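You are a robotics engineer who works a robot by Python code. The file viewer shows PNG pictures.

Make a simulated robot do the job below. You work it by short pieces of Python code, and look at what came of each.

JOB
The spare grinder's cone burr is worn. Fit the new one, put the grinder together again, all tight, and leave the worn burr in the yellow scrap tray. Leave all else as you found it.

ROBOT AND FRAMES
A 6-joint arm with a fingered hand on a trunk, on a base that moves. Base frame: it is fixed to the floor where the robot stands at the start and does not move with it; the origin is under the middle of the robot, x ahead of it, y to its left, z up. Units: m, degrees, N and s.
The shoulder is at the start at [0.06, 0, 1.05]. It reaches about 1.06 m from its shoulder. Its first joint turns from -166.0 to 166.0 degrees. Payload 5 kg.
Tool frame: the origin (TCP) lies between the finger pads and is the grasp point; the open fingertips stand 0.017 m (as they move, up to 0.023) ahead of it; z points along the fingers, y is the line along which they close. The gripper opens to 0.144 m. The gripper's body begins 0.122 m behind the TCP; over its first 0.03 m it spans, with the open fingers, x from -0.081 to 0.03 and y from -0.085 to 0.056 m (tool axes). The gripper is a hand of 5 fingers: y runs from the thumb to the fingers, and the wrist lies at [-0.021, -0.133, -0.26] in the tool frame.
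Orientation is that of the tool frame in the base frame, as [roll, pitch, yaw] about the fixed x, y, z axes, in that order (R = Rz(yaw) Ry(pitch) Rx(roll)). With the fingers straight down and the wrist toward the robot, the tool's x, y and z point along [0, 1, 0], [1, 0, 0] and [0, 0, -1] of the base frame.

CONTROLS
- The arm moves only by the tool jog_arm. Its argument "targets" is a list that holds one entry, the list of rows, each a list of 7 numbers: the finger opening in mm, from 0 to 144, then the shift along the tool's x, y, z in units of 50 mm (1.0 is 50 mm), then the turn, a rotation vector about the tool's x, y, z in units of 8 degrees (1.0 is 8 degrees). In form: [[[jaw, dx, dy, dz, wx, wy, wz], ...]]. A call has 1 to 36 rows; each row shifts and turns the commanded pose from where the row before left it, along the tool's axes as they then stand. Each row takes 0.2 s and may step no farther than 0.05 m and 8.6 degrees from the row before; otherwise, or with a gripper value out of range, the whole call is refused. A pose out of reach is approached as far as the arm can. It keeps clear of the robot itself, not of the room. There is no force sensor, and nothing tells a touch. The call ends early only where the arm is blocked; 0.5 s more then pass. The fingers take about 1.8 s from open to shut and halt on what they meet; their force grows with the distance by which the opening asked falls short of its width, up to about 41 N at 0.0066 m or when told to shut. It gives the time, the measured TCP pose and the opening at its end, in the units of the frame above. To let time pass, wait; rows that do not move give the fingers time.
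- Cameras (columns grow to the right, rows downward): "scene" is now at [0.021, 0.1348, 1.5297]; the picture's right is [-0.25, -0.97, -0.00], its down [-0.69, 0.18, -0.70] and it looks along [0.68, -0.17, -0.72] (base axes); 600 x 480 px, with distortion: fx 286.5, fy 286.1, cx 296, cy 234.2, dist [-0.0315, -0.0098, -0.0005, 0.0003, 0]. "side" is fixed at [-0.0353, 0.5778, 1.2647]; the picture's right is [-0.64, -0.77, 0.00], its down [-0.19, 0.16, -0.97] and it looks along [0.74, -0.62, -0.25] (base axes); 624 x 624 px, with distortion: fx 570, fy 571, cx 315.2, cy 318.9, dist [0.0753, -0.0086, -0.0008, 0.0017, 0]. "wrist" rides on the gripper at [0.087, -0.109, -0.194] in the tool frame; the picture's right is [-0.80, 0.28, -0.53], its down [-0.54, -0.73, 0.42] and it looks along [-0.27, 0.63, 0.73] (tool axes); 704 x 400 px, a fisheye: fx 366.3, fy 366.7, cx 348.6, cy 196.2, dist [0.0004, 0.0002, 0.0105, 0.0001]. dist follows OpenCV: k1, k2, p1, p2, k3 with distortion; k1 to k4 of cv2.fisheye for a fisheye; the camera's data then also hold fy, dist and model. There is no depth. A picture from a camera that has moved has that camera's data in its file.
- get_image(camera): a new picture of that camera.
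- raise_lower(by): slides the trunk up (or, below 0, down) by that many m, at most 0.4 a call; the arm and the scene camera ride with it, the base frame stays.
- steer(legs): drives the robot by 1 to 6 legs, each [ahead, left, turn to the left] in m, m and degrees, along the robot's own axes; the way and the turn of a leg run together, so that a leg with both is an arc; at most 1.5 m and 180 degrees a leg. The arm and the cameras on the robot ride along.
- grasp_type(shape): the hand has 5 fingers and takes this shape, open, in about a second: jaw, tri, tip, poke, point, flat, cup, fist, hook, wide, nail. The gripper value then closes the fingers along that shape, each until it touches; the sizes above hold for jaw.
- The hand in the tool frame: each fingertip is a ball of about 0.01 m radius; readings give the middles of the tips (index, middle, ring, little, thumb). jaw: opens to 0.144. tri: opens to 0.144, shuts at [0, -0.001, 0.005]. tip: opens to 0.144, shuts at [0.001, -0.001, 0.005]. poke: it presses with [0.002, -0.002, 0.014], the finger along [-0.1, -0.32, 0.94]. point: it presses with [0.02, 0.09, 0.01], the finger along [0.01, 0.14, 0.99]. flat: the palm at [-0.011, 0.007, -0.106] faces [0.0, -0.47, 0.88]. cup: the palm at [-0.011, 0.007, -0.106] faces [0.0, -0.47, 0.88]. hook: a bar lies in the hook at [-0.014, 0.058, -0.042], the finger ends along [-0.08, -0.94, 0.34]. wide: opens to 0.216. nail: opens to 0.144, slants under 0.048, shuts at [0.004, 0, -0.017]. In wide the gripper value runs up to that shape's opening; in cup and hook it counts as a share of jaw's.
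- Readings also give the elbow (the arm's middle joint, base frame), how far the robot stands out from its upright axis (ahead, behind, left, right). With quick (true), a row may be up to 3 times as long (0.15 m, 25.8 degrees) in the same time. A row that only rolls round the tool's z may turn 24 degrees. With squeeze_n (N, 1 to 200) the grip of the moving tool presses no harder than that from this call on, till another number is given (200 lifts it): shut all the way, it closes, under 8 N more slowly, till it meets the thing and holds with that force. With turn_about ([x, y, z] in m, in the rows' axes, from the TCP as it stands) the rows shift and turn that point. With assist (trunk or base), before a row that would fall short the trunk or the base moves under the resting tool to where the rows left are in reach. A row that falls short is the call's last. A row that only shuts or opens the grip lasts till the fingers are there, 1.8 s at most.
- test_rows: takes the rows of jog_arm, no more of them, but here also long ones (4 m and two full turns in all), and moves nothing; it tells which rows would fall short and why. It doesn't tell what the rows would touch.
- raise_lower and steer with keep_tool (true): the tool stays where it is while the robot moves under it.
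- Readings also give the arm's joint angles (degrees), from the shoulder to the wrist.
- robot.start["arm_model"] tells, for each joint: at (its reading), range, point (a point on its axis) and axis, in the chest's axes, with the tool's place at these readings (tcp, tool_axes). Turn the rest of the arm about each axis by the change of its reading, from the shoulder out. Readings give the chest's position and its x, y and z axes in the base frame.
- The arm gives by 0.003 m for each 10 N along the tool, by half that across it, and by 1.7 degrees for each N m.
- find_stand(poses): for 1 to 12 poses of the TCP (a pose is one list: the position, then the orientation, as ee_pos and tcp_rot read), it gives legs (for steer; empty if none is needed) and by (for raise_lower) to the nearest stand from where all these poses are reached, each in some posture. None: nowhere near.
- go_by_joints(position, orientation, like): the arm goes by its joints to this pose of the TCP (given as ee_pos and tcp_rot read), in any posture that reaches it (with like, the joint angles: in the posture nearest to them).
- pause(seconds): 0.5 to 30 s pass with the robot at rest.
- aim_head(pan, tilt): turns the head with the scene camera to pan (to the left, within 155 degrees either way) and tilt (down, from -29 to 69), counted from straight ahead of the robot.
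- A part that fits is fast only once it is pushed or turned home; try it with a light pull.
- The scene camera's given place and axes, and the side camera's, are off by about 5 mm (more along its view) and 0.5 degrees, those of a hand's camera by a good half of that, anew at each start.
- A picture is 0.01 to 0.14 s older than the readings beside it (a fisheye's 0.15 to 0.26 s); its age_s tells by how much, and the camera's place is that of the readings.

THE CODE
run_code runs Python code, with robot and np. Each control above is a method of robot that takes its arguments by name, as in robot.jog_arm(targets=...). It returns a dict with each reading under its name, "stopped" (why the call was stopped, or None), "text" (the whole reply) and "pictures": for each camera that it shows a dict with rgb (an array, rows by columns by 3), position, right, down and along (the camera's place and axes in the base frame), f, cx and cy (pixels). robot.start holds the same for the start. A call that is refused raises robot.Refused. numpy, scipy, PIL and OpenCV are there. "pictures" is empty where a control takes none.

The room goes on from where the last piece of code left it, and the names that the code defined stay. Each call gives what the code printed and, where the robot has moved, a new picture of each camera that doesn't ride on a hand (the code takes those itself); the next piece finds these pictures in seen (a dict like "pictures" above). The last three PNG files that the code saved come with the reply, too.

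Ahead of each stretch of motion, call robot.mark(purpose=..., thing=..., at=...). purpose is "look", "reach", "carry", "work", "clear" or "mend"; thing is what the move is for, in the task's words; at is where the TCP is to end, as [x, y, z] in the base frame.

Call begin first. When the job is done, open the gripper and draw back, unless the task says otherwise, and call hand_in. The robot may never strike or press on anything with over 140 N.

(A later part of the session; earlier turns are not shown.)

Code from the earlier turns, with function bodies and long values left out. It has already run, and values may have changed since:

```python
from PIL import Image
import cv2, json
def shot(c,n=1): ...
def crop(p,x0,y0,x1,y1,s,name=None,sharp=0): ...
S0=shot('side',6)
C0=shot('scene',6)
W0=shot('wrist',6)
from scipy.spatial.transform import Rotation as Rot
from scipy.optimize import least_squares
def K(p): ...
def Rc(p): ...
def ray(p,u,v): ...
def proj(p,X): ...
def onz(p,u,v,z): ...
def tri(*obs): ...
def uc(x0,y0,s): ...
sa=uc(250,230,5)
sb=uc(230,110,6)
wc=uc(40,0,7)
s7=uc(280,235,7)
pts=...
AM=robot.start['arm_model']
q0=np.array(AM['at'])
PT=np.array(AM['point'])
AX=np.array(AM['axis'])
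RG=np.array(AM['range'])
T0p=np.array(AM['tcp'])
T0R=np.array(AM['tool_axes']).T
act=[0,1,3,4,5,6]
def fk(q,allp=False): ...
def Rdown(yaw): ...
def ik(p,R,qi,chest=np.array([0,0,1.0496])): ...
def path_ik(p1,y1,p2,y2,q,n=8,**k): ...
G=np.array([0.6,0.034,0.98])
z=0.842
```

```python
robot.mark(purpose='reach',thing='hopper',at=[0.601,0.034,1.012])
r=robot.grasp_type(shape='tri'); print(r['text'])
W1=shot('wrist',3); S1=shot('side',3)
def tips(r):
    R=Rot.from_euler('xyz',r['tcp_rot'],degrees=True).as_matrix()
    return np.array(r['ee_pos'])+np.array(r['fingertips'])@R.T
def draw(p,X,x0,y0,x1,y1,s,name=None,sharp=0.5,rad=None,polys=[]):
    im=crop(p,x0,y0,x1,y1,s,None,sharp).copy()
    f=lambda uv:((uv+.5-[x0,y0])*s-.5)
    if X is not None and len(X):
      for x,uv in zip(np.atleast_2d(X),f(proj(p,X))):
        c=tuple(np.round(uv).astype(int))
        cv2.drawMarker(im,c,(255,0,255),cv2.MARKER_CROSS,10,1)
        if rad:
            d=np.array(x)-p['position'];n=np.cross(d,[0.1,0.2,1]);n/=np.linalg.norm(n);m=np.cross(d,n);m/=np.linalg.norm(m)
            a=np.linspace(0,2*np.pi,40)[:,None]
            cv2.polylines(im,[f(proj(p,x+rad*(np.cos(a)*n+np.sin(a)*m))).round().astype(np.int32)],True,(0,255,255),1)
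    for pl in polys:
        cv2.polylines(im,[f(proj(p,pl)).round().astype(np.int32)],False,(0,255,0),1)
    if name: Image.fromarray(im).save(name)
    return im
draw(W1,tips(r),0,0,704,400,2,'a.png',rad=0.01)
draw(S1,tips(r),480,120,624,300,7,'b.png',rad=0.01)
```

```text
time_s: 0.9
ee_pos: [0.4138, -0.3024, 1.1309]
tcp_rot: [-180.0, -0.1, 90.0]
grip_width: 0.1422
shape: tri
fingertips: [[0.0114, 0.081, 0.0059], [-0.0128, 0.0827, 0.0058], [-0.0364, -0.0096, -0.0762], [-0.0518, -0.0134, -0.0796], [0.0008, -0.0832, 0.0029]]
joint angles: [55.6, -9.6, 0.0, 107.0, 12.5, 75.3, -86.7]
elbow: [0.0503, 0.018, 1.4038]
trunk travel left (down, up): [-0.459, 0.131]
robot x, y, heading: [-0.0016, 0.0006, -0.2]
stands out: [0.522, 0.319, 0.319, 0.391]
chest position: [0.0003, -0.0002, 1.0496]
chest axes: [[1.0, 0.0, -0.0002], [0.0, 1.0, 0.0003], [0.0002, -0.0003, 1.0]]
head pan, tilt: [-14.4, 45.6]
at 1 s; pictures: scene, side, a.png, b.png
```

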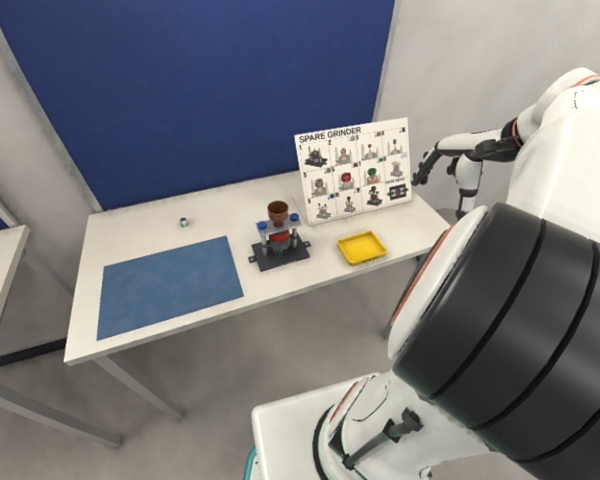

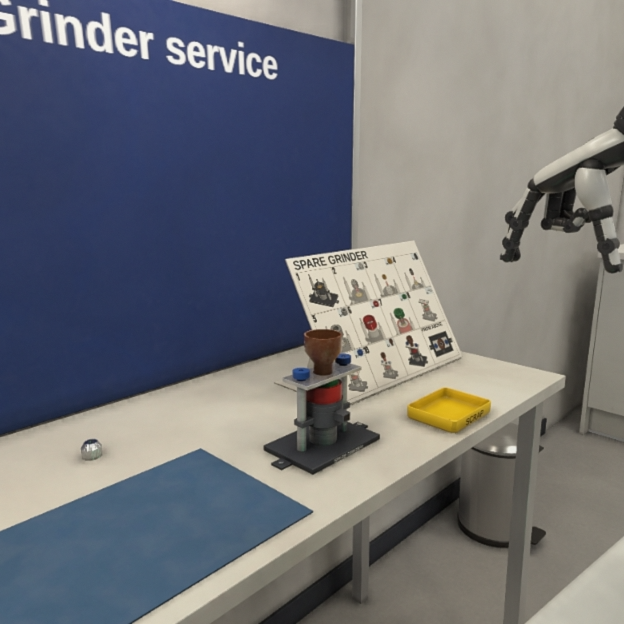

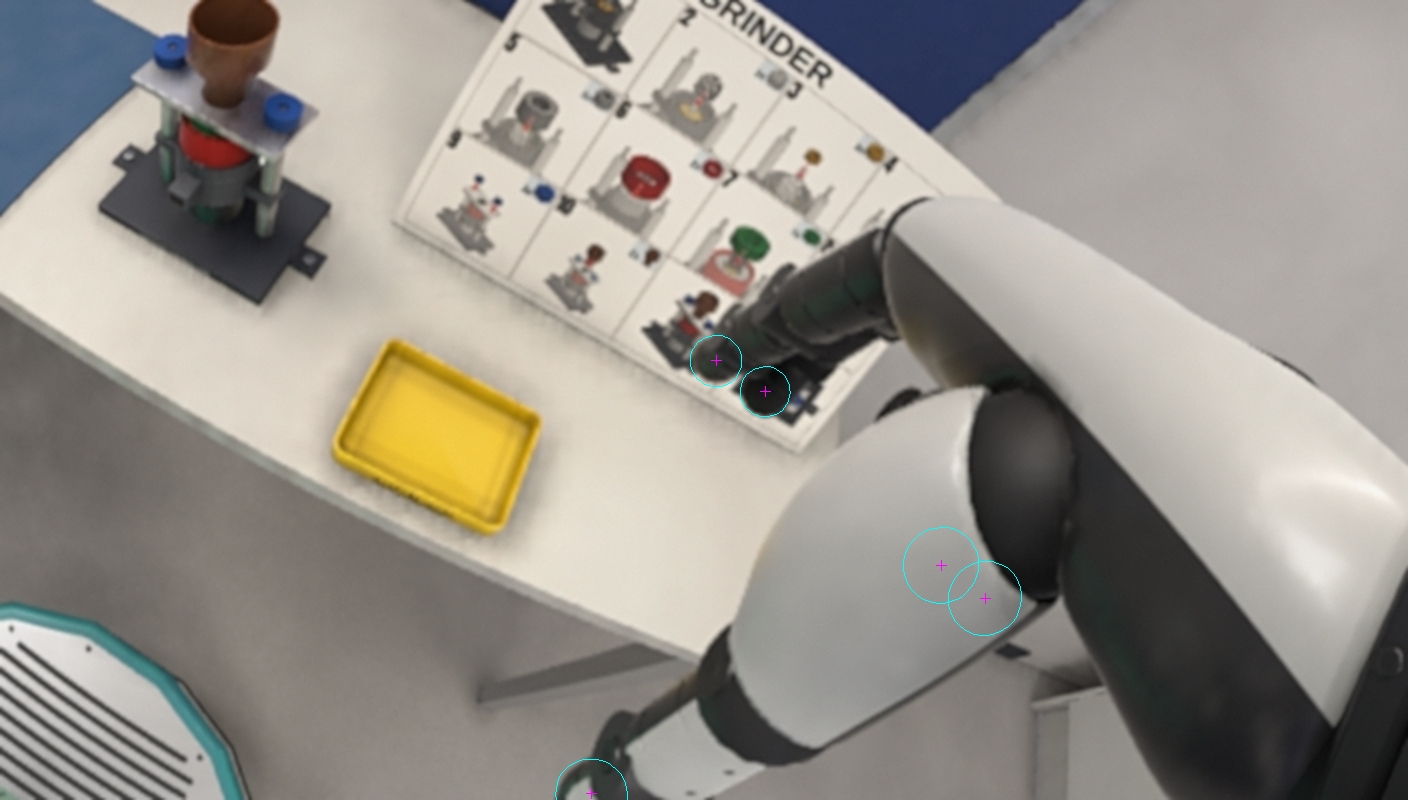

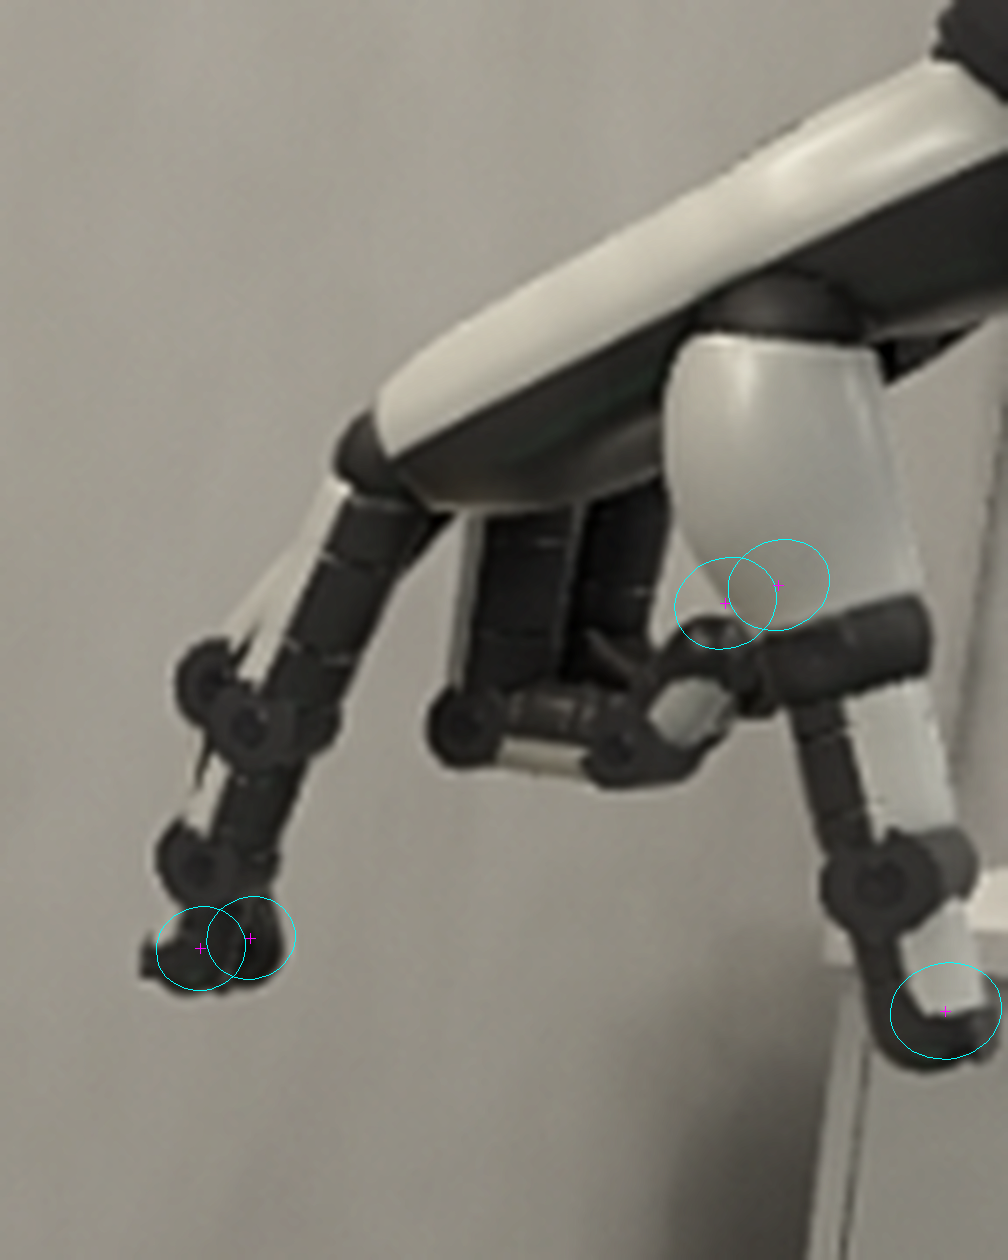

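```python
def Rof(r): return Rot.from_euler('xyz',r['tcp_rot'],degrees=True).as_matrix()
def yawof(R): return np.degrees(np.arctan2(R[1,1],R[0,1]))
CMD={'p':np.array(r['ee_pos']),'R':Rof(r),'yaw':0.0,'g':144.}
LOG=[];LAST={'r':r}
def rows_from(poses):
    p,R=CMD['p'].copy(),CMD['R'].copy();rows=[]
    for (pn,Rn,g) in poses:
        d=R.T@(pn-p)/0.05; w=np.degrees(Rot.from_matrix(R.T@Rn).as_rotvec())/8
        rows.append([float(g),*map(float,d),*map(float,w)]);p,R=pn,Rn
    return rows
def report(r,tag=''):
    LAST['r']=r
    R=Rof(r);e=(np.array(r['ee_pos'])-CMD['p'])*1000
    er=np.degrees(Rot.from_matrix(R@CMD['R'].T).as_rotvec())
    t=np.array(r['fingertips'])[[0,1,4]]*1000
    print(tag,'t',r['time_s'],'pos',r['ee_pos'],'yaw %.1f'%yawof(R),'err mm',e.round(1),'deg',er.round(1),'w %.1f'%(r['grip_width']*1000),'tips',t.round(1).tolist(),'q',r['joint angles'],'STOP: '+str(r['stopped']) if r['stopped'] else '')
def send(poses,tag='',**k):
    for i in range(0,len(poses),36):
        ch=poses[i:i+36]
        r=robot.jog_arm(targets=[rows_from(ch)],**k)
        CMD['p'],CMD['R'],CMD['g']=ch[-1][0].copy(),ch[-1][1].copy(),ch[-1][2]
        report(r,tag);LOG.append((tag,dict(CMD),{a:b for a,b in r.items() if a!='pictures'}))
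        if r['stopped']:
            print(r['text']);raise RuntimeError('stopped')
    return r
def plan(wps,v=0.04,w=8.0,blend=0.03,ease=True,start=None,vend=None):
    # wps: list of (pos, yaw, grip); corners are rounded; returns poses, one per row
    st=start or (CMD['p'],CMD['yaw'],CMD['g'])
    W=[np.r_[st[0],st[1],st[2]]]+[np.r_[np.array(a,float),b,c] for a,b,c in wps]
    path=[W[0]]
    for i in range(1,len(W)-1):
        a,b,c=W[i-1],W[i],W[i+1]
        la,lc=np.linalg.norm((b-a)[:3])+1e-9,np.linalg.norm((c-b)[:3])+1e-9
        A=b+(a-b)*min(blend/la,0.45);C=b+(c-b)*min(blend/lc,0.45)
        for s in np.linspace(0,1,12): path.append((1-s)**2*A+2*s*(1-s)*b+s*s*C)
    path.append(W[-1]);path=np.array(path)
    d=np.diff(path,axis=0)
    c=np.r_[0,np.cumsum(np.maximum(np.maximum(np.linalg.norm(d[:,:3],axis=1)/v,abs(d[:,3])/w),1e-6))]
    L=c[-1]
    if ease and L>2.5:
        n=int(np.ceil(L+1.8));sp=np.ones(n);sp[0]=.4;sp[-1]=.3;sp[1]=min(sp[1],.8);sp[-2]=min(sp[-2],.7)
    else:
        n=max(1,int(np.ceil(L-1e-6)));sp=np.ones(n)
    s=np.cumsum(sp)/sp.sum()*L
    X=np.array([np.interp(s,c,path[:,j]) for j in range(5)]).T
    return [(x[:3],Rdown(x[3]),x[4]) for x in X],W[-1][3]
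def go(wps,tag='',v=0.04,w=8.0,blend=0.03,ease=True,**k):
    poses,y=plan(wps,v,w,blend,ease);CMD['yaw']=y
    return send(poses,tag,**k)
def grip(g,tag='',n=1,**k):
    return send([(CMD['p'].copy(),CMD['R'].copy(),g)]*n,tag,**k)
OBS=[]
def look(n=4,cams=('wrist','side','scene')):
    d={c:shot(c,n) for c in cams};d['r']=LAST['r'];OBS.append(d);return d
r=go([([0.601,0.034,1.075],0,85)],'hover')
L1=look()
draw(L1['wrist'],tips(r),0,0,704,400,2,'a.png',rad=0.01)
draw(L1['side'],tips(r),250,230,420,480,5,'b.png',rad=0.01)
```

```text
hover t 4.4 pos [0.6018, 0.0333, 1.0744] yaw 0.1 err mm [ 0.8 -0.7 -0.6] deg [0.1 0.  0.1] w 85.4 tips [[12.1, 52.0, 5.7], [-11.9, 52.8, 5.3], [0.4, -54.4, 4.0]] q [-1.7, -6.0, 0.0, 111.5, -13.0, 43.6, -8.7]
at 4 s; pictures: scene, side, a.png, b.png
```

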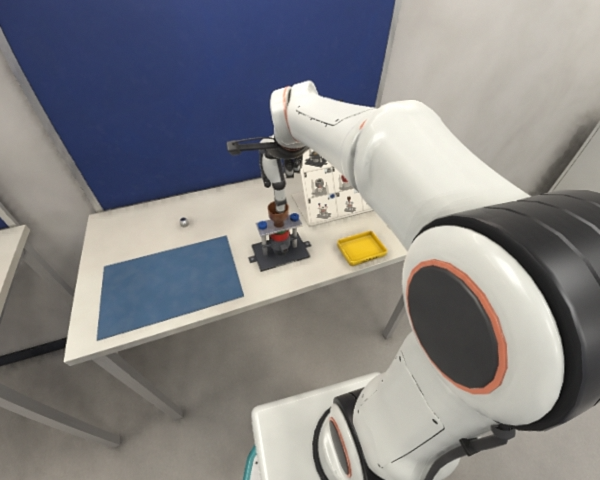

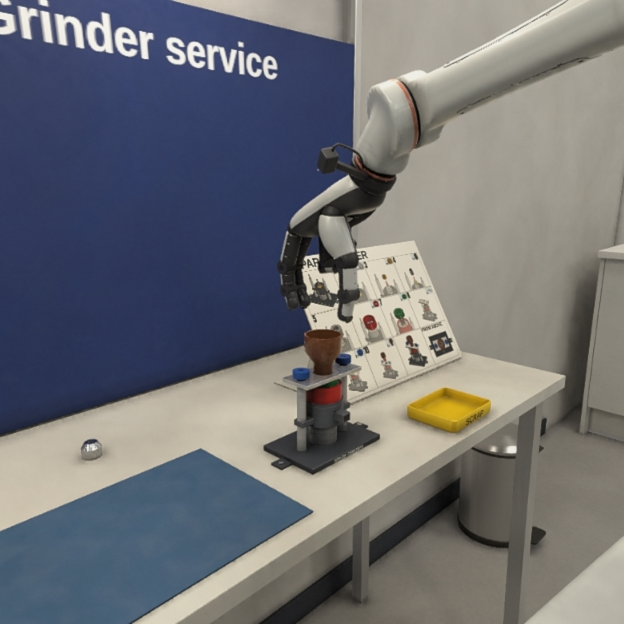

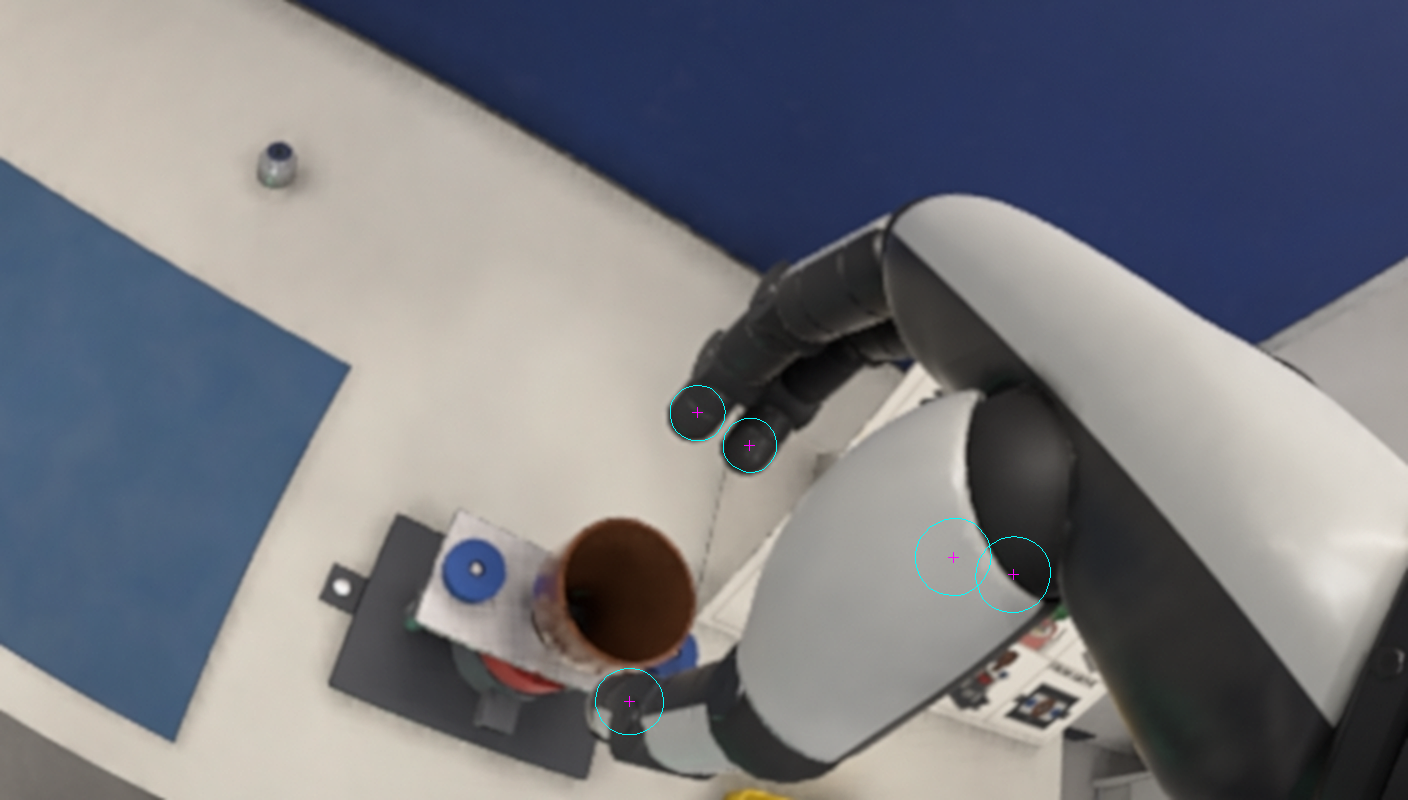

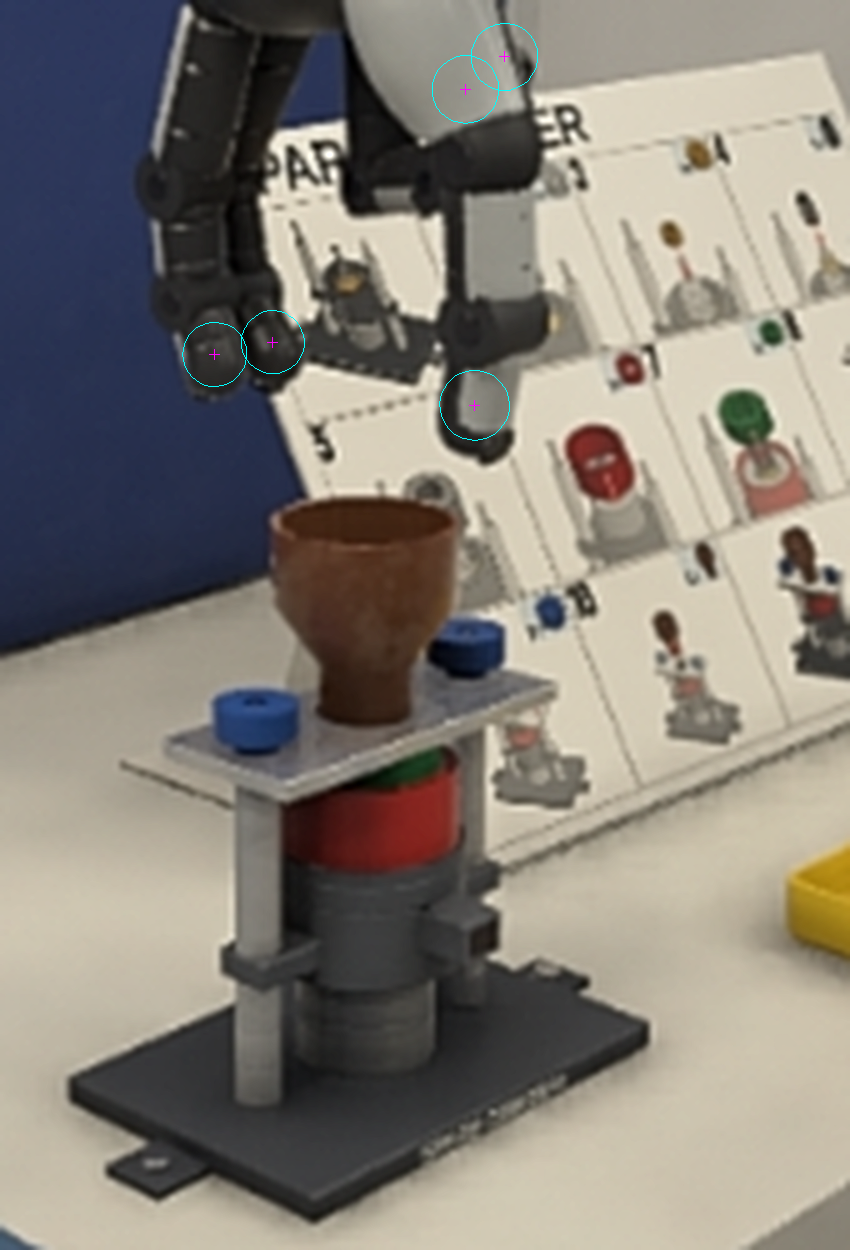

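```python
draw(L1['wrist'],None,150,240,370,400,6,'a.png')
draw(L1['wrist'],tips(r),280,170,420,390,6,'b.png',rad=0.01)
draw(L1['scene'],tips(r),240,150,330,280,9,'c.png',rad=0.01)
```

```text
at 4 s; pictures: a.png, b.png, c.png
```

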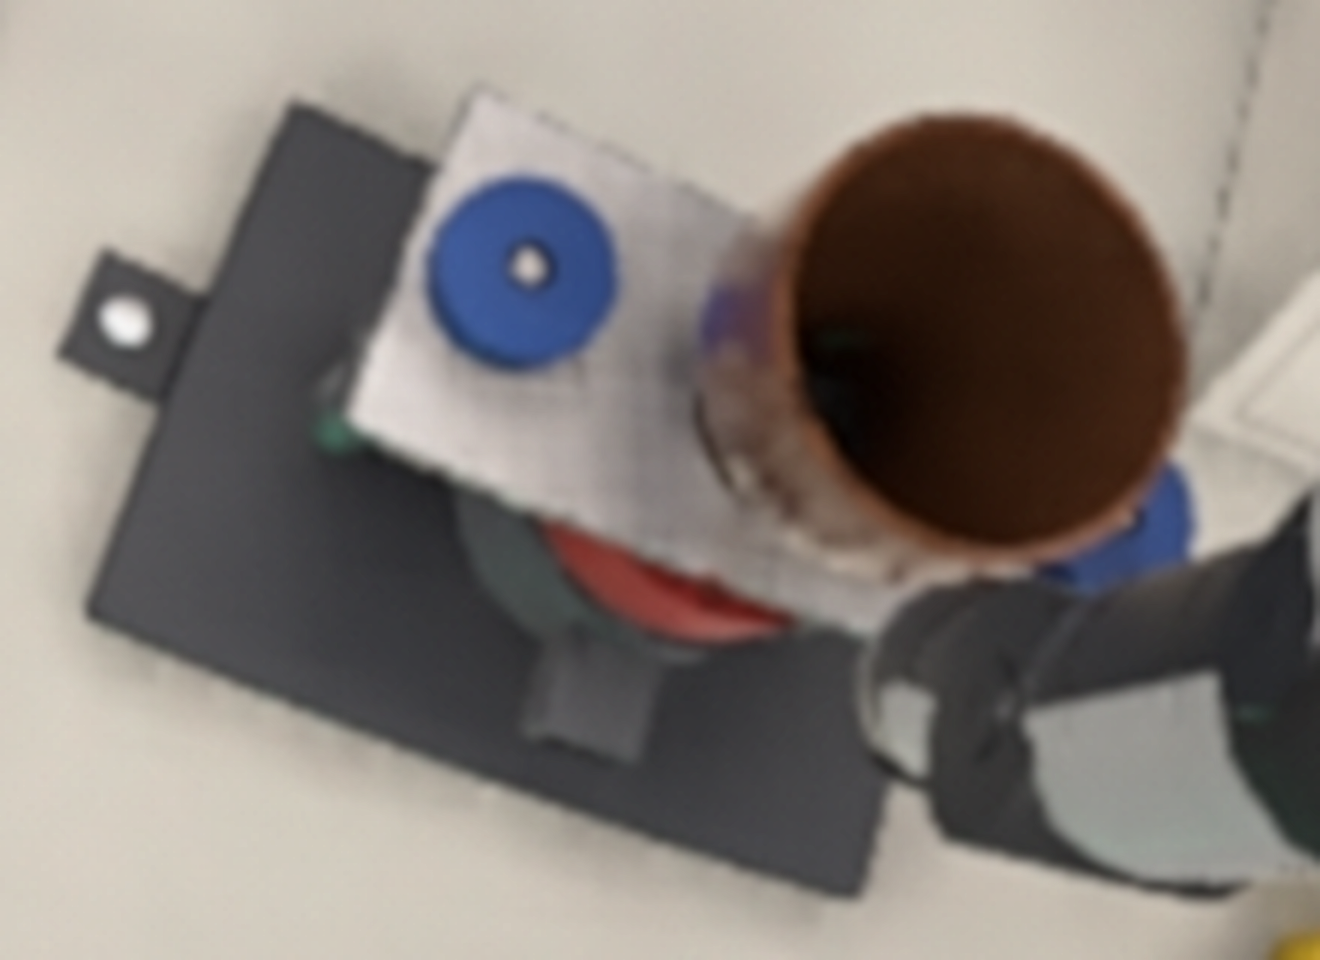

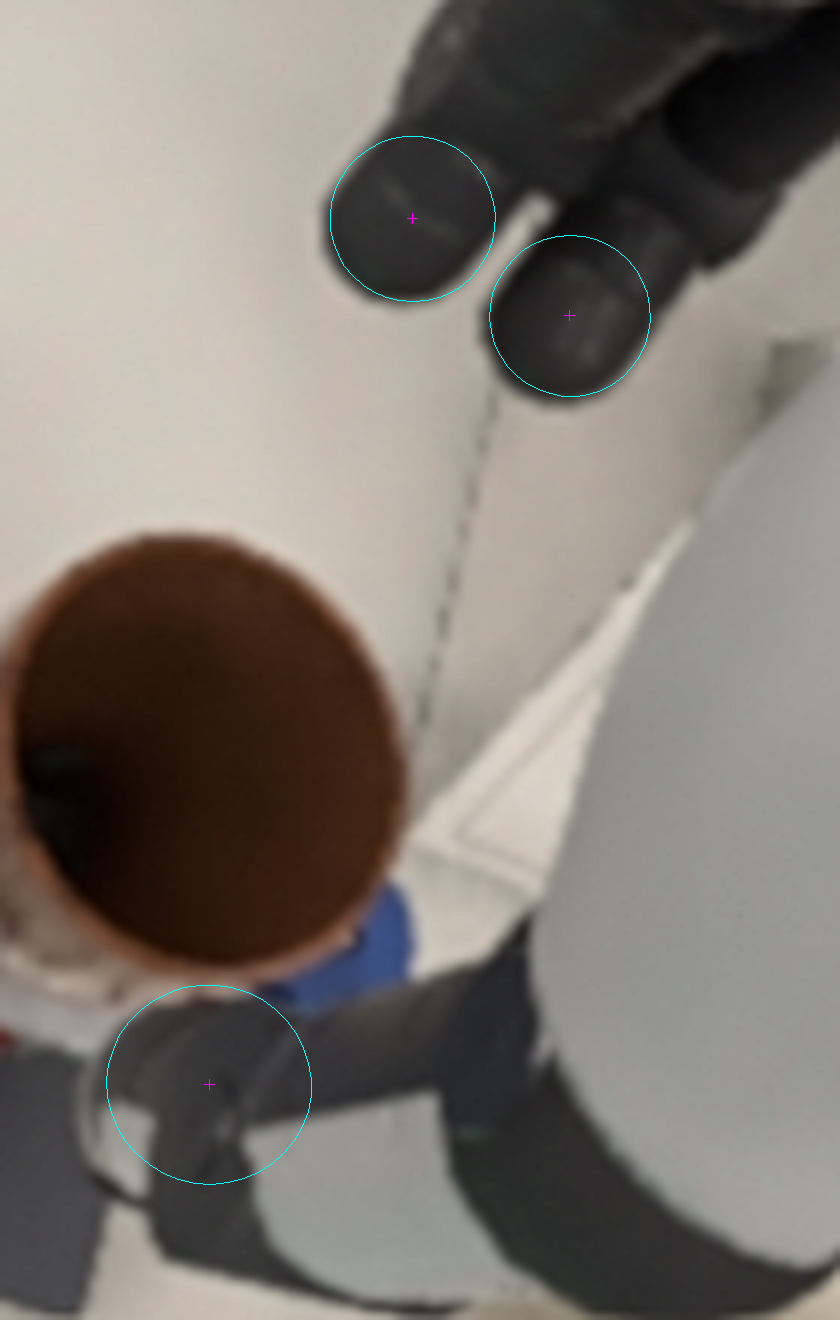

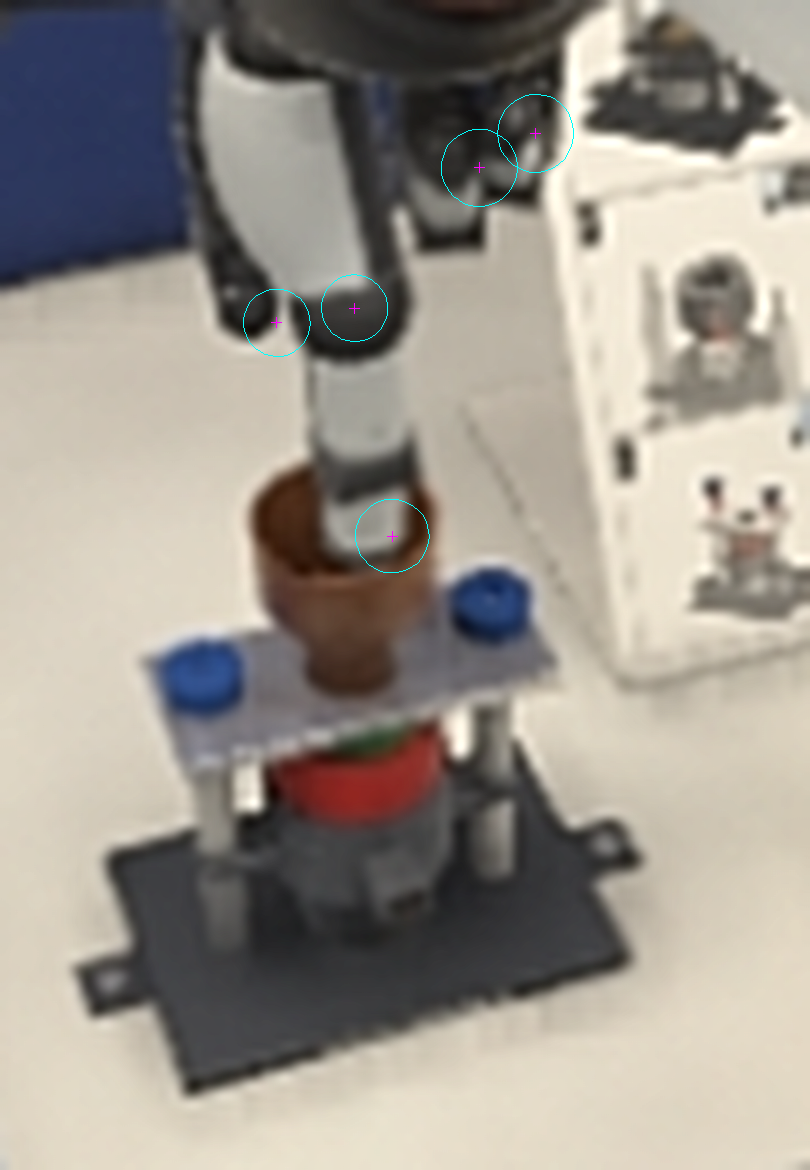

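```python
CAL={c:np.zeros(6) for c in ['side','scene','wrist']}
def camname(p): return 'wrist' if p['model']=='fisheye' else ('side' if p['f']>500 else 'scene')
def cor(p,x=None):
    if x is None:
        if p.get('cor'): return p
        x=CAL[camname(p)]
    R=Rc(p);q=dict(p);R2=Rot.from_rotvec(x[:3]).as_matrix()@R
    q['position']=np.array(p['position'])+R.T@x[3:];q['right'],q['down'],q['along']=R2;q['cor']=True
    return q
w1=L1['wrist'];wa=uc(150,240,6);wb=uc(280,170,6);s8=uc(255,320,8);c9=uc(240,150,9);c4=uc(50,190,4);w2=uc(0,0,2)
PO={'nutL':[(S0,*s8(368,402)),(C0,*c9(203,670)),(W0,*wc(325,162)),(w1,*wa(531,264))],
'nutR':[(S0,*s8(708,288)),(C0,*c9(492,597)),(W0,*wc(714,375))],
'hop':[(S0,*s8(543,117)),(C0,*sb(286,585)),(W0,*wc(541,65)),(w1,*wa(985,338))],
'baseFL':[(S0,*s8(462,1203)),(C0,*c9(186,1080)),(W0,*wc(68,715)),(w1,*wa(88,608))],
'baseFR':[(S0,*s8(998,915)),(C0,*c9(630,952)),(W0,*wc(628,1045)),(w1,*wa(860,895))],
'baseBL':[(S0,*s8(70,1008)),(C0,*c9(105,858)),(w1,*wa(294,98))],
'boltL':[(S0,*s8(208,1138)),(C0,*c9(111,980)),(W0,*wc(170,543)),(w1,*wa(126,321))],
'boltR':[(S0,*s8(838,826)),(C0,*c9(607,843)),(W0,*wc(803,908))],
'plFL':[(S0,*s8(412,540)),(C0,*c9(190,765)),(W0,*wc(182,268)),(w1,*wa(350,420))],
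'plBL':[(S0,*s8(222,464)),(C0,*c9(140,658)),(w1,*wa(478,88))],
'plFR':[(S0,*s8(852,373)),(C0,*c9(560,670)),(W0,*wc(690,530))],
'burr':[(S0,*uc(60,420,14)(432,300)),(C0,*c4(533,116)),(w1,*w2(279,151))],
'matBR':[(S0,200.5,448.7),(C0,*c4(706,182)),(w1,*w2(351,367))],
'matFR':[(S0,313,512.3),(C0,*c4(775,425)),(w1,*w2(175,742))],
}
tp=tips(L1['r'])
KO=[(w1,tp[0],*wb(406,222),0.5),(w1,tp[1],*wb(563,321),0.5),(L1['side'],tp[0],*sa(213,362),1.),(L1['side'],tp[1],*sa(270,352),1.),(L1['side'],tp[4],*sa(474,416),1.),(L1['scene'],tp[0],*c9(247,305),1.)]
EQZ=[('nutL','nutR'),('baseFL','baseFR'),('baseFL','baseBL'),('plFL','plFR'),('plFL','plBL'),('boltL','boltR'),('matBR','matFR')]
def BA(verbose=True):
    names=list(PO);X0=np.array([tri(*[(cor(p),u,v) for p,u,v in PO[n]])[0] for n in names])
    cams=['side','scene','wrist']
    wp=[]
    for o in list(PO.values()):
        for p,u,v in o:
            if camname(p)=='wrist' and not any(p is q for q in wp): wp.append(p)
    def f(x,det=False):
        C=dict(zip(cams,x[:18].reshape(3,6)));E=x[18:18+6*len(wp)].reshape(-1,6);X=dict(zip(names,x[18+6*len(wp):].reshape(-1,3)));res=[];cache={}
        def cp(p):
            if id(p) not in cache:
                e=C[camname(p)].copy()
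                for i,q in enumerate(wp):
                    if q is p: e+=E[i]
                cache[id(p)]=cor(p,e)
            return cache[id(p)]
        for n in names:
            rr=[(proj(cp(p),X[n])[0]-[u,v]) for p,u,v in PO[n]]
            if det: print(n,X[n],np.round(rr,1).tolist())
            res+=[a/0.5 for a in rr]
        for p,Xk,u,v,s in KO:
            rr=proj(cor(p,C[camname(p)]),Xk)[0]-[u,v];res.append(rr/s)
            if det: print('known',camname(p),rr.round(1))
        for a,b in EQZ: res.append([(X[a][2]-X[b][2])/0.0002])
        if 'hop' in X: res.append(((X['nutL']+X['nutR'])/2-X['hop'])[:2]/0.0005)
        for c in cams:
            k=0.6 if c=='wrist' else 1
            res.append(C[c]/np.r_[[np.radians(0.4*k)]*3,0.004*k,0.004*k,0.007*k])
        res.append((E/np.r_[[np.radians(0.07)]*3,[0.0004]*3]).ravel())
        return np.concatenate(res)
    s=least_squares(f,np.r_[np.concatenate([CAL[c] for c in cams]),np.zeros(6*len(wp)),X0.ravel()],loss='soft_l1',x_scale=0.01)
    for c,x in zip(cams,s.x[:18].reshape(3,6)): CAL[c]=x;print(c,np.degrees(x[:3]).round(2),(x[3:]*1000).round(1))
    f(s.x,verbose)
    cov=np.linalg.inv(s.jac.T@s.jac);print('sd first pt mm',np.sqrt(np.diag(cov))[18+6*len(wp):][:3]*1000)
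    return dict(zip(names,s.x[18+6*len(wp):].reshape(-1,3)))
XP=BA()
```

```text
side [ 0.17  0.07 -0.18] [ 1.4 -5.6 -1.4]
scene [ 0.28 -0.36  0.12] [ 3.7  1.4 -2.8]
wrist [ 0.04 -0.06 -0.18] [ 0.7 -0.6  4. ]
nutL [0.5954 0.0764 0.9797] [[0.1, 0.4], [-0.2, -0.4], [0.2, -0.2], [-0.1, 0.2]]
nutR [ 0.6049 -0.0187  0.9797] [[0.1, 0.0], [0.1, -0.1], [-0.1, -0.1]]
hop [0.6001 0.0289 1.0258] [[0.2, -0.1], [0.4, 0.1], [-0.2, 0.2], [0.0, -0.3]]
baseFL [0.5386 0.102  0.8496] [[-0.1, -0.2], [-0.0, 0.2], [-0.5, -0.4], [0.3, 0.1]]
baseFR [ 0.5552 -0.0547  0.8496] [[-0.0, 0.2], [-0.0, 0.2], [0.3, 0.2], [-0.2, -0.2]]
baseBL [0.6454 0.1136 0.8496] [[-0.1, 0.0], [-0.2, -0.4], [0.0, 0.2]]
boltL [0.5898 0.1207 0.8473] [[0.2, 0.0], [-0.4, -0.0], [0.2, -0.4], [-0.0, 0.2]]
boltR [ 0.6088 -0.062   0.8473] [[0.2, 0.5], [-0.0, -0.0], [0.1, -0.3]]
plFL [0.5676 0.0873 0.9647] [[0.8, -0.4], [-0.5, 0.5], [0.0, 0.0], [-0.0, -0.2]]
plBL [0.6202 0.0927 0.9647] [[-0.2, 0.2], [0.1, -0.1], [0.0, 0.1]]
plFR [ 0.5824 -0.0351  0.9647] [[-1.0, -0.4], [0.1, -0.1], [-0.1, 1.9]]
burr [0.8042 0.3229 0.8669] [[-0.1, -0.1], [-0.0, 0.1], [0.0, 0.1]]
matBR [0.7131 0.1872 0.8424] [[-0.2, 0.2], [0.2, 0.2], [0.1, 0.1]]
matFR [0.4662 0.1608 0.8424] [[0.0, -0.2], [0.4, -0.0], [-0.2, -0.1]]
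known wrist [-0.2  0.1]
known wrist [ 0.3 -0.1]
known side [0.1 0.4]
known side [ 0.3 -0.2]
known side [-0.3 -0.1]
known scene [0.3 0. ]
sd first pt mm [1.3093 0.9014 1.3221]
at 4 s; pictures: none, as the robot has not moved
```

```python
GC=np.array([0.6001,0.029])
robot.mark(purpose='reach',thing='hopper',at=[*GC,1.020])
r=go([([*GC,1.05],0,80),([*GC,1.020],0,76)],'down',v=0.025)
r=grip(0,'close',squeeze_n=15)
def circ(c,z,R,n=48):
    a=np.linspace(0,2*np.pi,n);return np.c_[c[0]+R*np.cos(a),c[1]+R*np.sin(a),np.full(n,z)]
def view(d,X=None,polys=[],wbox=(230,170,450,370),sbox=(265,290,385,480),ws=5,ss=6,rad=0.01):
    if X is None: X=tips(d['r'])[[0,1,4]]
    a=draw(cor(d['wrist']),X,*wbox,ws,None,rad=rad,polys=polys);b=draw(cor(d['side']),X,*sbox,ss,None,rad=rad,polys=polys)
    Image.fromarray(a).save('a.png');Image.fromarray(b).save('b.png')
L2=look()
robot.mark(purpose='work',thing='hopper',at=[*GC,1.026])
r=go([([*GC,1.026],0,0)],'try',v=0.003)
L3=look()
view(L3,polys=[circ(GC,1.0258,0.028)])
```

```text
down t 5.5 pos [0.6006, 0.0286, 1.019] yaw 0.1 err mm [ 0.5 -0.4 -1. ] deg [0.1 0.1 0.1] w 74.4 tips [[12.3, 47.9, 6.1], [-11.5, 46.8, 6.6], [-0.1, -49.2, 4.0]] q [-1.0, -4.1, 0.0, 117.3, -9.9, 34.6, -7.1] 
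close t 7.0 pos [0.6005, 0.0285, 1.019] yaw 0.1 err mm [ 0.4 -0.5 -1. ] deg [0.1 0.1 0.1] w 49.7 tips [[11.6, 32.9, 5.4], [-12.2, 33.3, 5.8], [-0.1, -38.8, 4.2]] q [-1.0, -4.1, 0.0, 117.4, -10.0, 34.5, -7.0] 
try t 7.7 pos [0.6017, 0.0294, 1.0251] yaw 0.1 err mm [ 1.6  0.4 -0.9] deg [-0.   0.   0.1] w 48.5 tips [[11.5, 32.2, 4.6], [-12.1, 32.8, 5.3], [0.6, -38.2, 4.0]] q [-1.0, -4.3, 0.0, 116.6, -10.3, 35.6, -7.4]
at 8 s; pictures: scene, side, a.png, b.png
```

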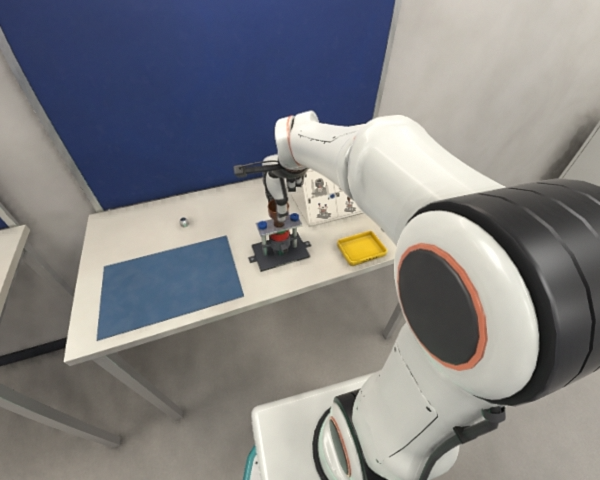

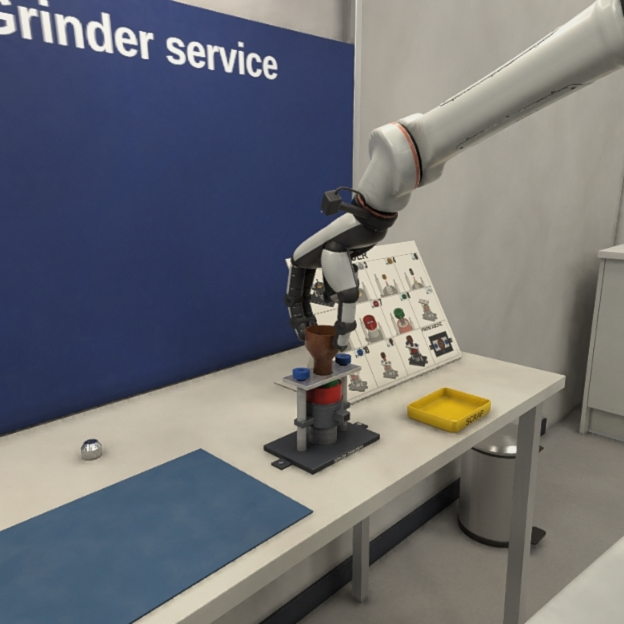

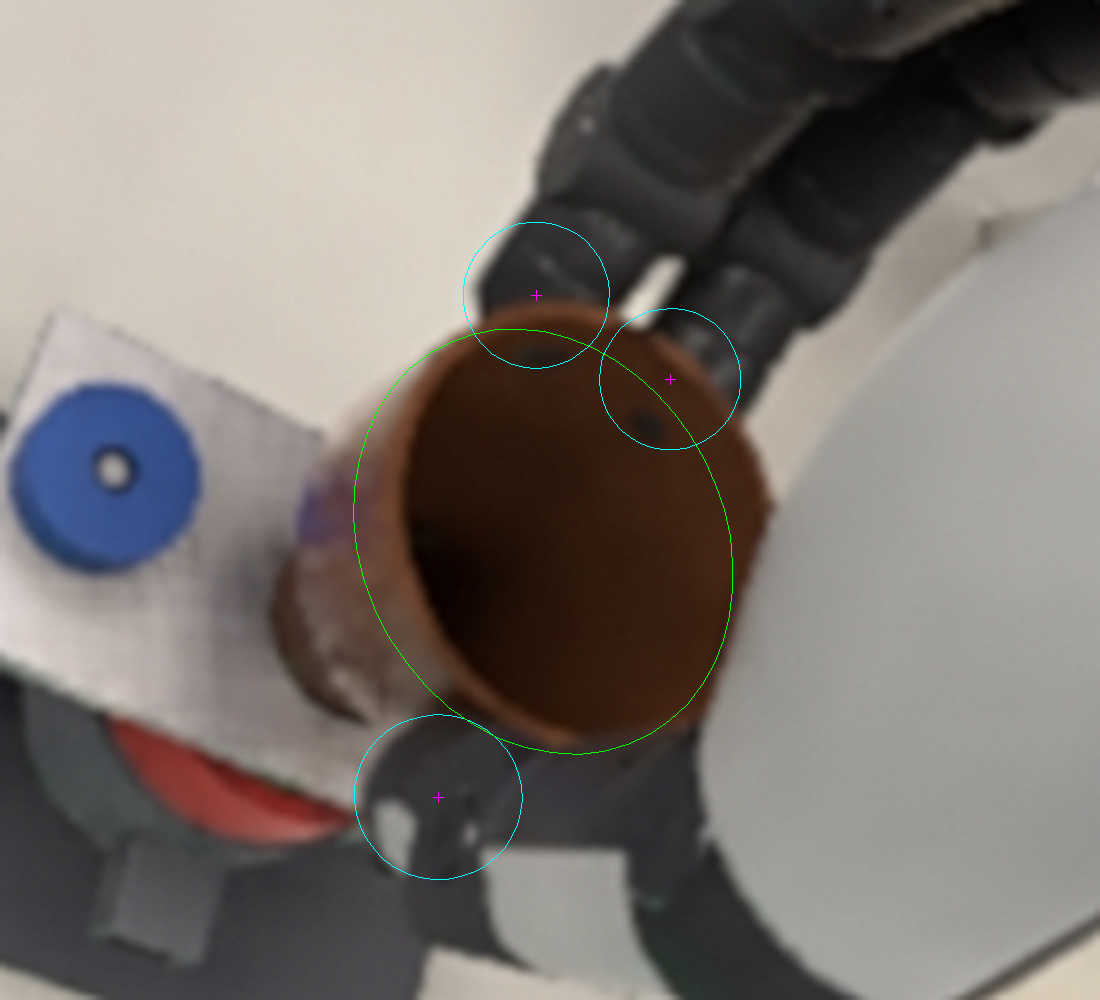

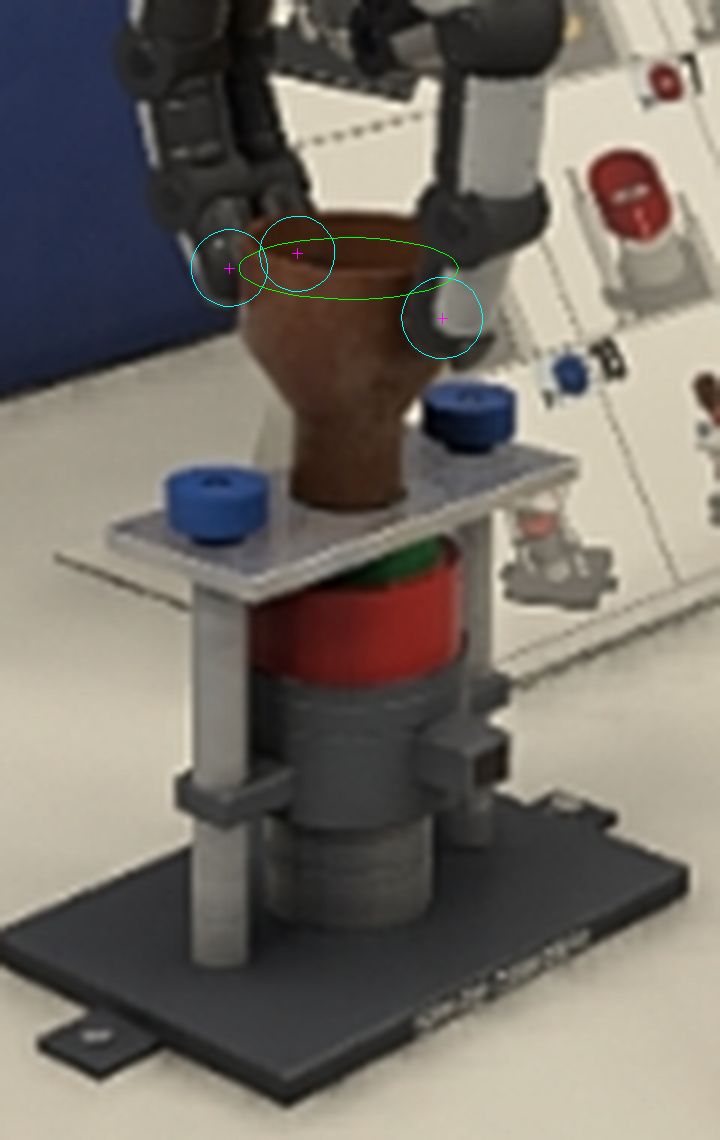

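```python
robot.mark(purpose='carry',thing='hopper',at=[0.655,0.49,0.92])
r=go([([*GC,1.075],0,0)],'lift',v=0.015)
L4=look()
view(L4,polys=[circ(GC,1.0258+.055,0.028),circ(GC,0.9647,0.014)],wbox=(180,170,450,400),sbox=(265,270,385,460),ws=4)
```

```text
lift t 9.4 pos [0.6011, 0.0276, 1.0757] yaw 0.1 err mm [ 1.  -1.4  0.7] deg [0.1 0.1 0.1] w 48.5 tips [[11.5, 32.2, 4.6], [-12.1, 32.8, 5.3], [0.6, -38.2, 4.0]] q [-1.0, -6.1, 0.0, 111.3, -12.4, 44.0, -9.8]
at 9 s; pictures: scene, side, a.png, b.png
```

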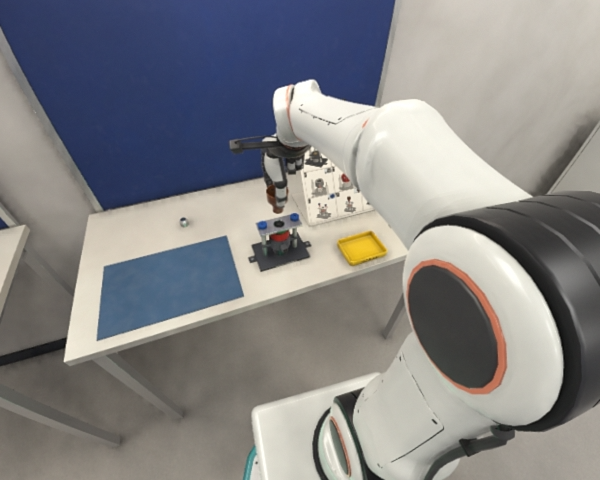

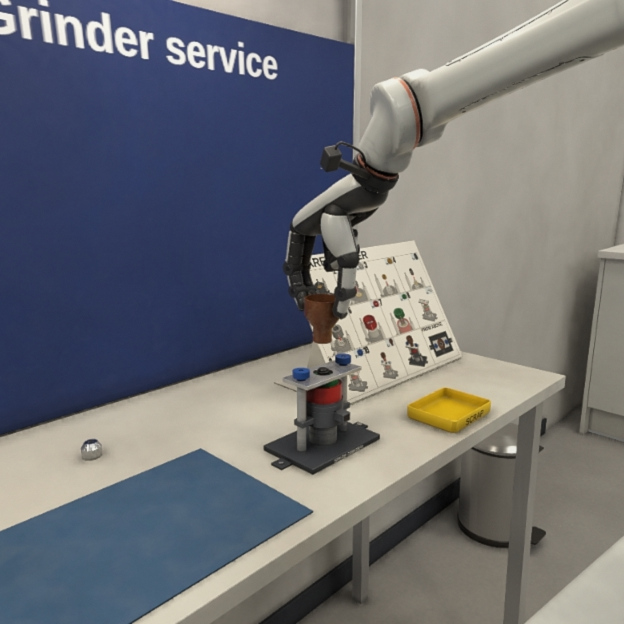

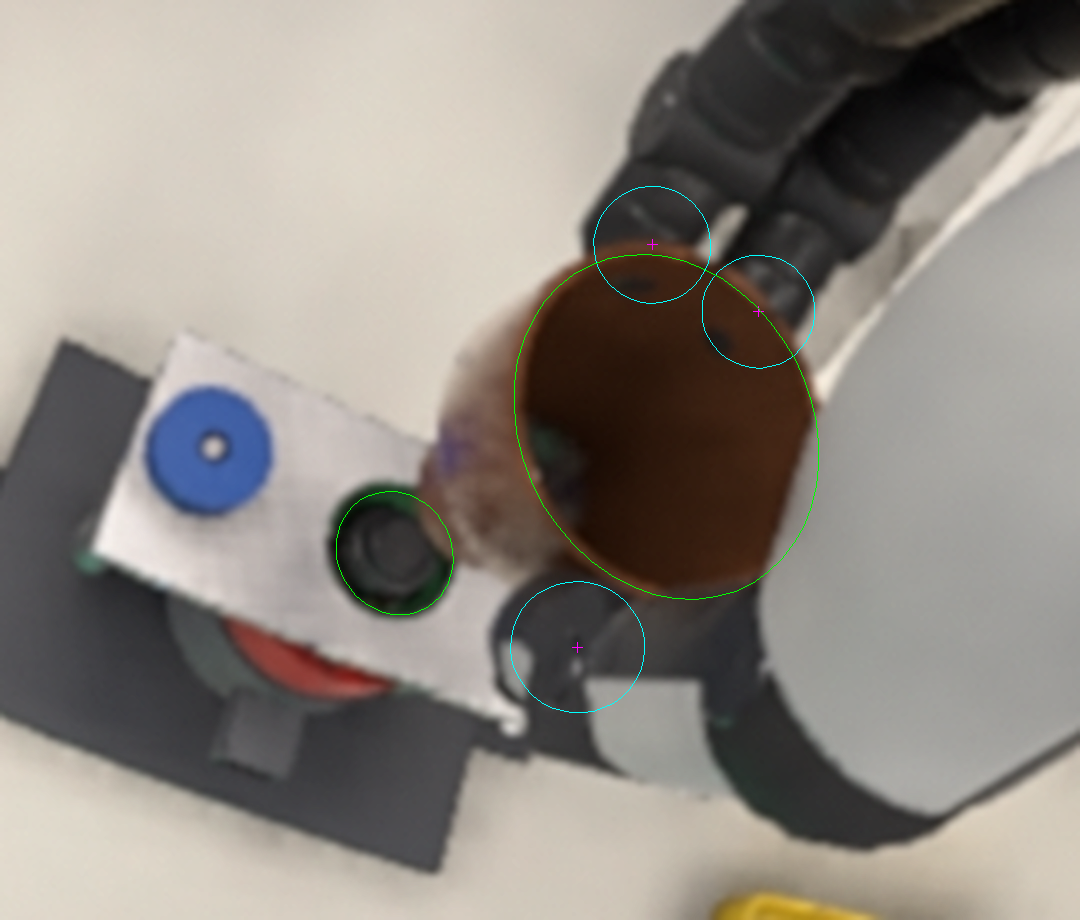

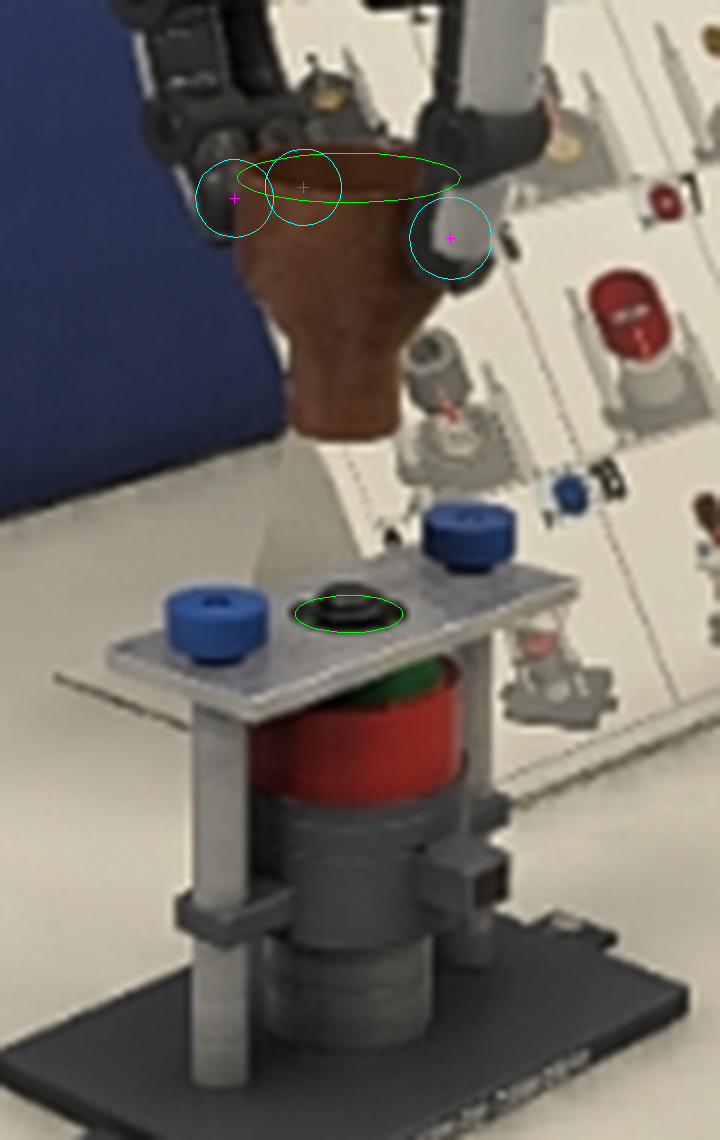

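```python
sd=cor(L4['side']);f6=uc(265,270,6)
def zat(p,u,v,c,R=0):
    # height at which the pixel's ray meets the near (R>0) / far (R<0) side of the vertical cylinder at c
    o,d=ray(p,u,v);h=np.linalg.norm(d[:2]);s=((np.array(c[:2])-o[:2])@d[:2]/h-R)/h;return (o+s*d)[2]
print('hopper bottom',zat(sd,*f6(346,440),GC,0.014),'black top',zat(sd,*f6(350,588),GC))
ZM=0.8424
PH=np.array([0.645,0.49])
r=go([([*PH,1.055],0,0)],'carry')
r=robot.raise_lower(by=-0.1);CMD['p'][2]-=0.1;report(r,'trunk');print(r['chest position'])
L5=look()
view(L5,polys=[circ(PH,ZM,0.014)],wbox=(180,170,450,400),sbox=(0,380,140,560),ws=4)
```

```text
hopper bottom 1.0160214874934723 black top 0.9716357273666832
carry t 13.3 pos [0.6484, 0.4897, 1.0559] yaw 0.1 err mm [ 3.4 -0.3  0.9] deg [0.1 0.1 0.1] w 46.6 tips [[11.0, 31.9, 5.3], [-12.1, 32.8, 5.3], [-0.2, -38.4, 3.6]] q [-45.8, 35.7, 0.0, 59.3, -49.3, 71.4, 35.2] 
trunk t 15.1 pos [0.647, 0.4896, 0.9546] yaw 0.1 err mm [ 2.  -0.4 -0.4] deg [0.1 0.  0.1] w 46.8 tips [[11.0, 31.9, 5.3], [-12.1, 32.8, 5.3], [-0.2, -38.4, 3.6]] q [-45.8, 35.7, 0.0, 59.4, -49.4, 71.4, 35.2] 
[0.0007, 0.0012, 0.9501]
at 15 s; pictures: scene, side, a.png, b.png
```

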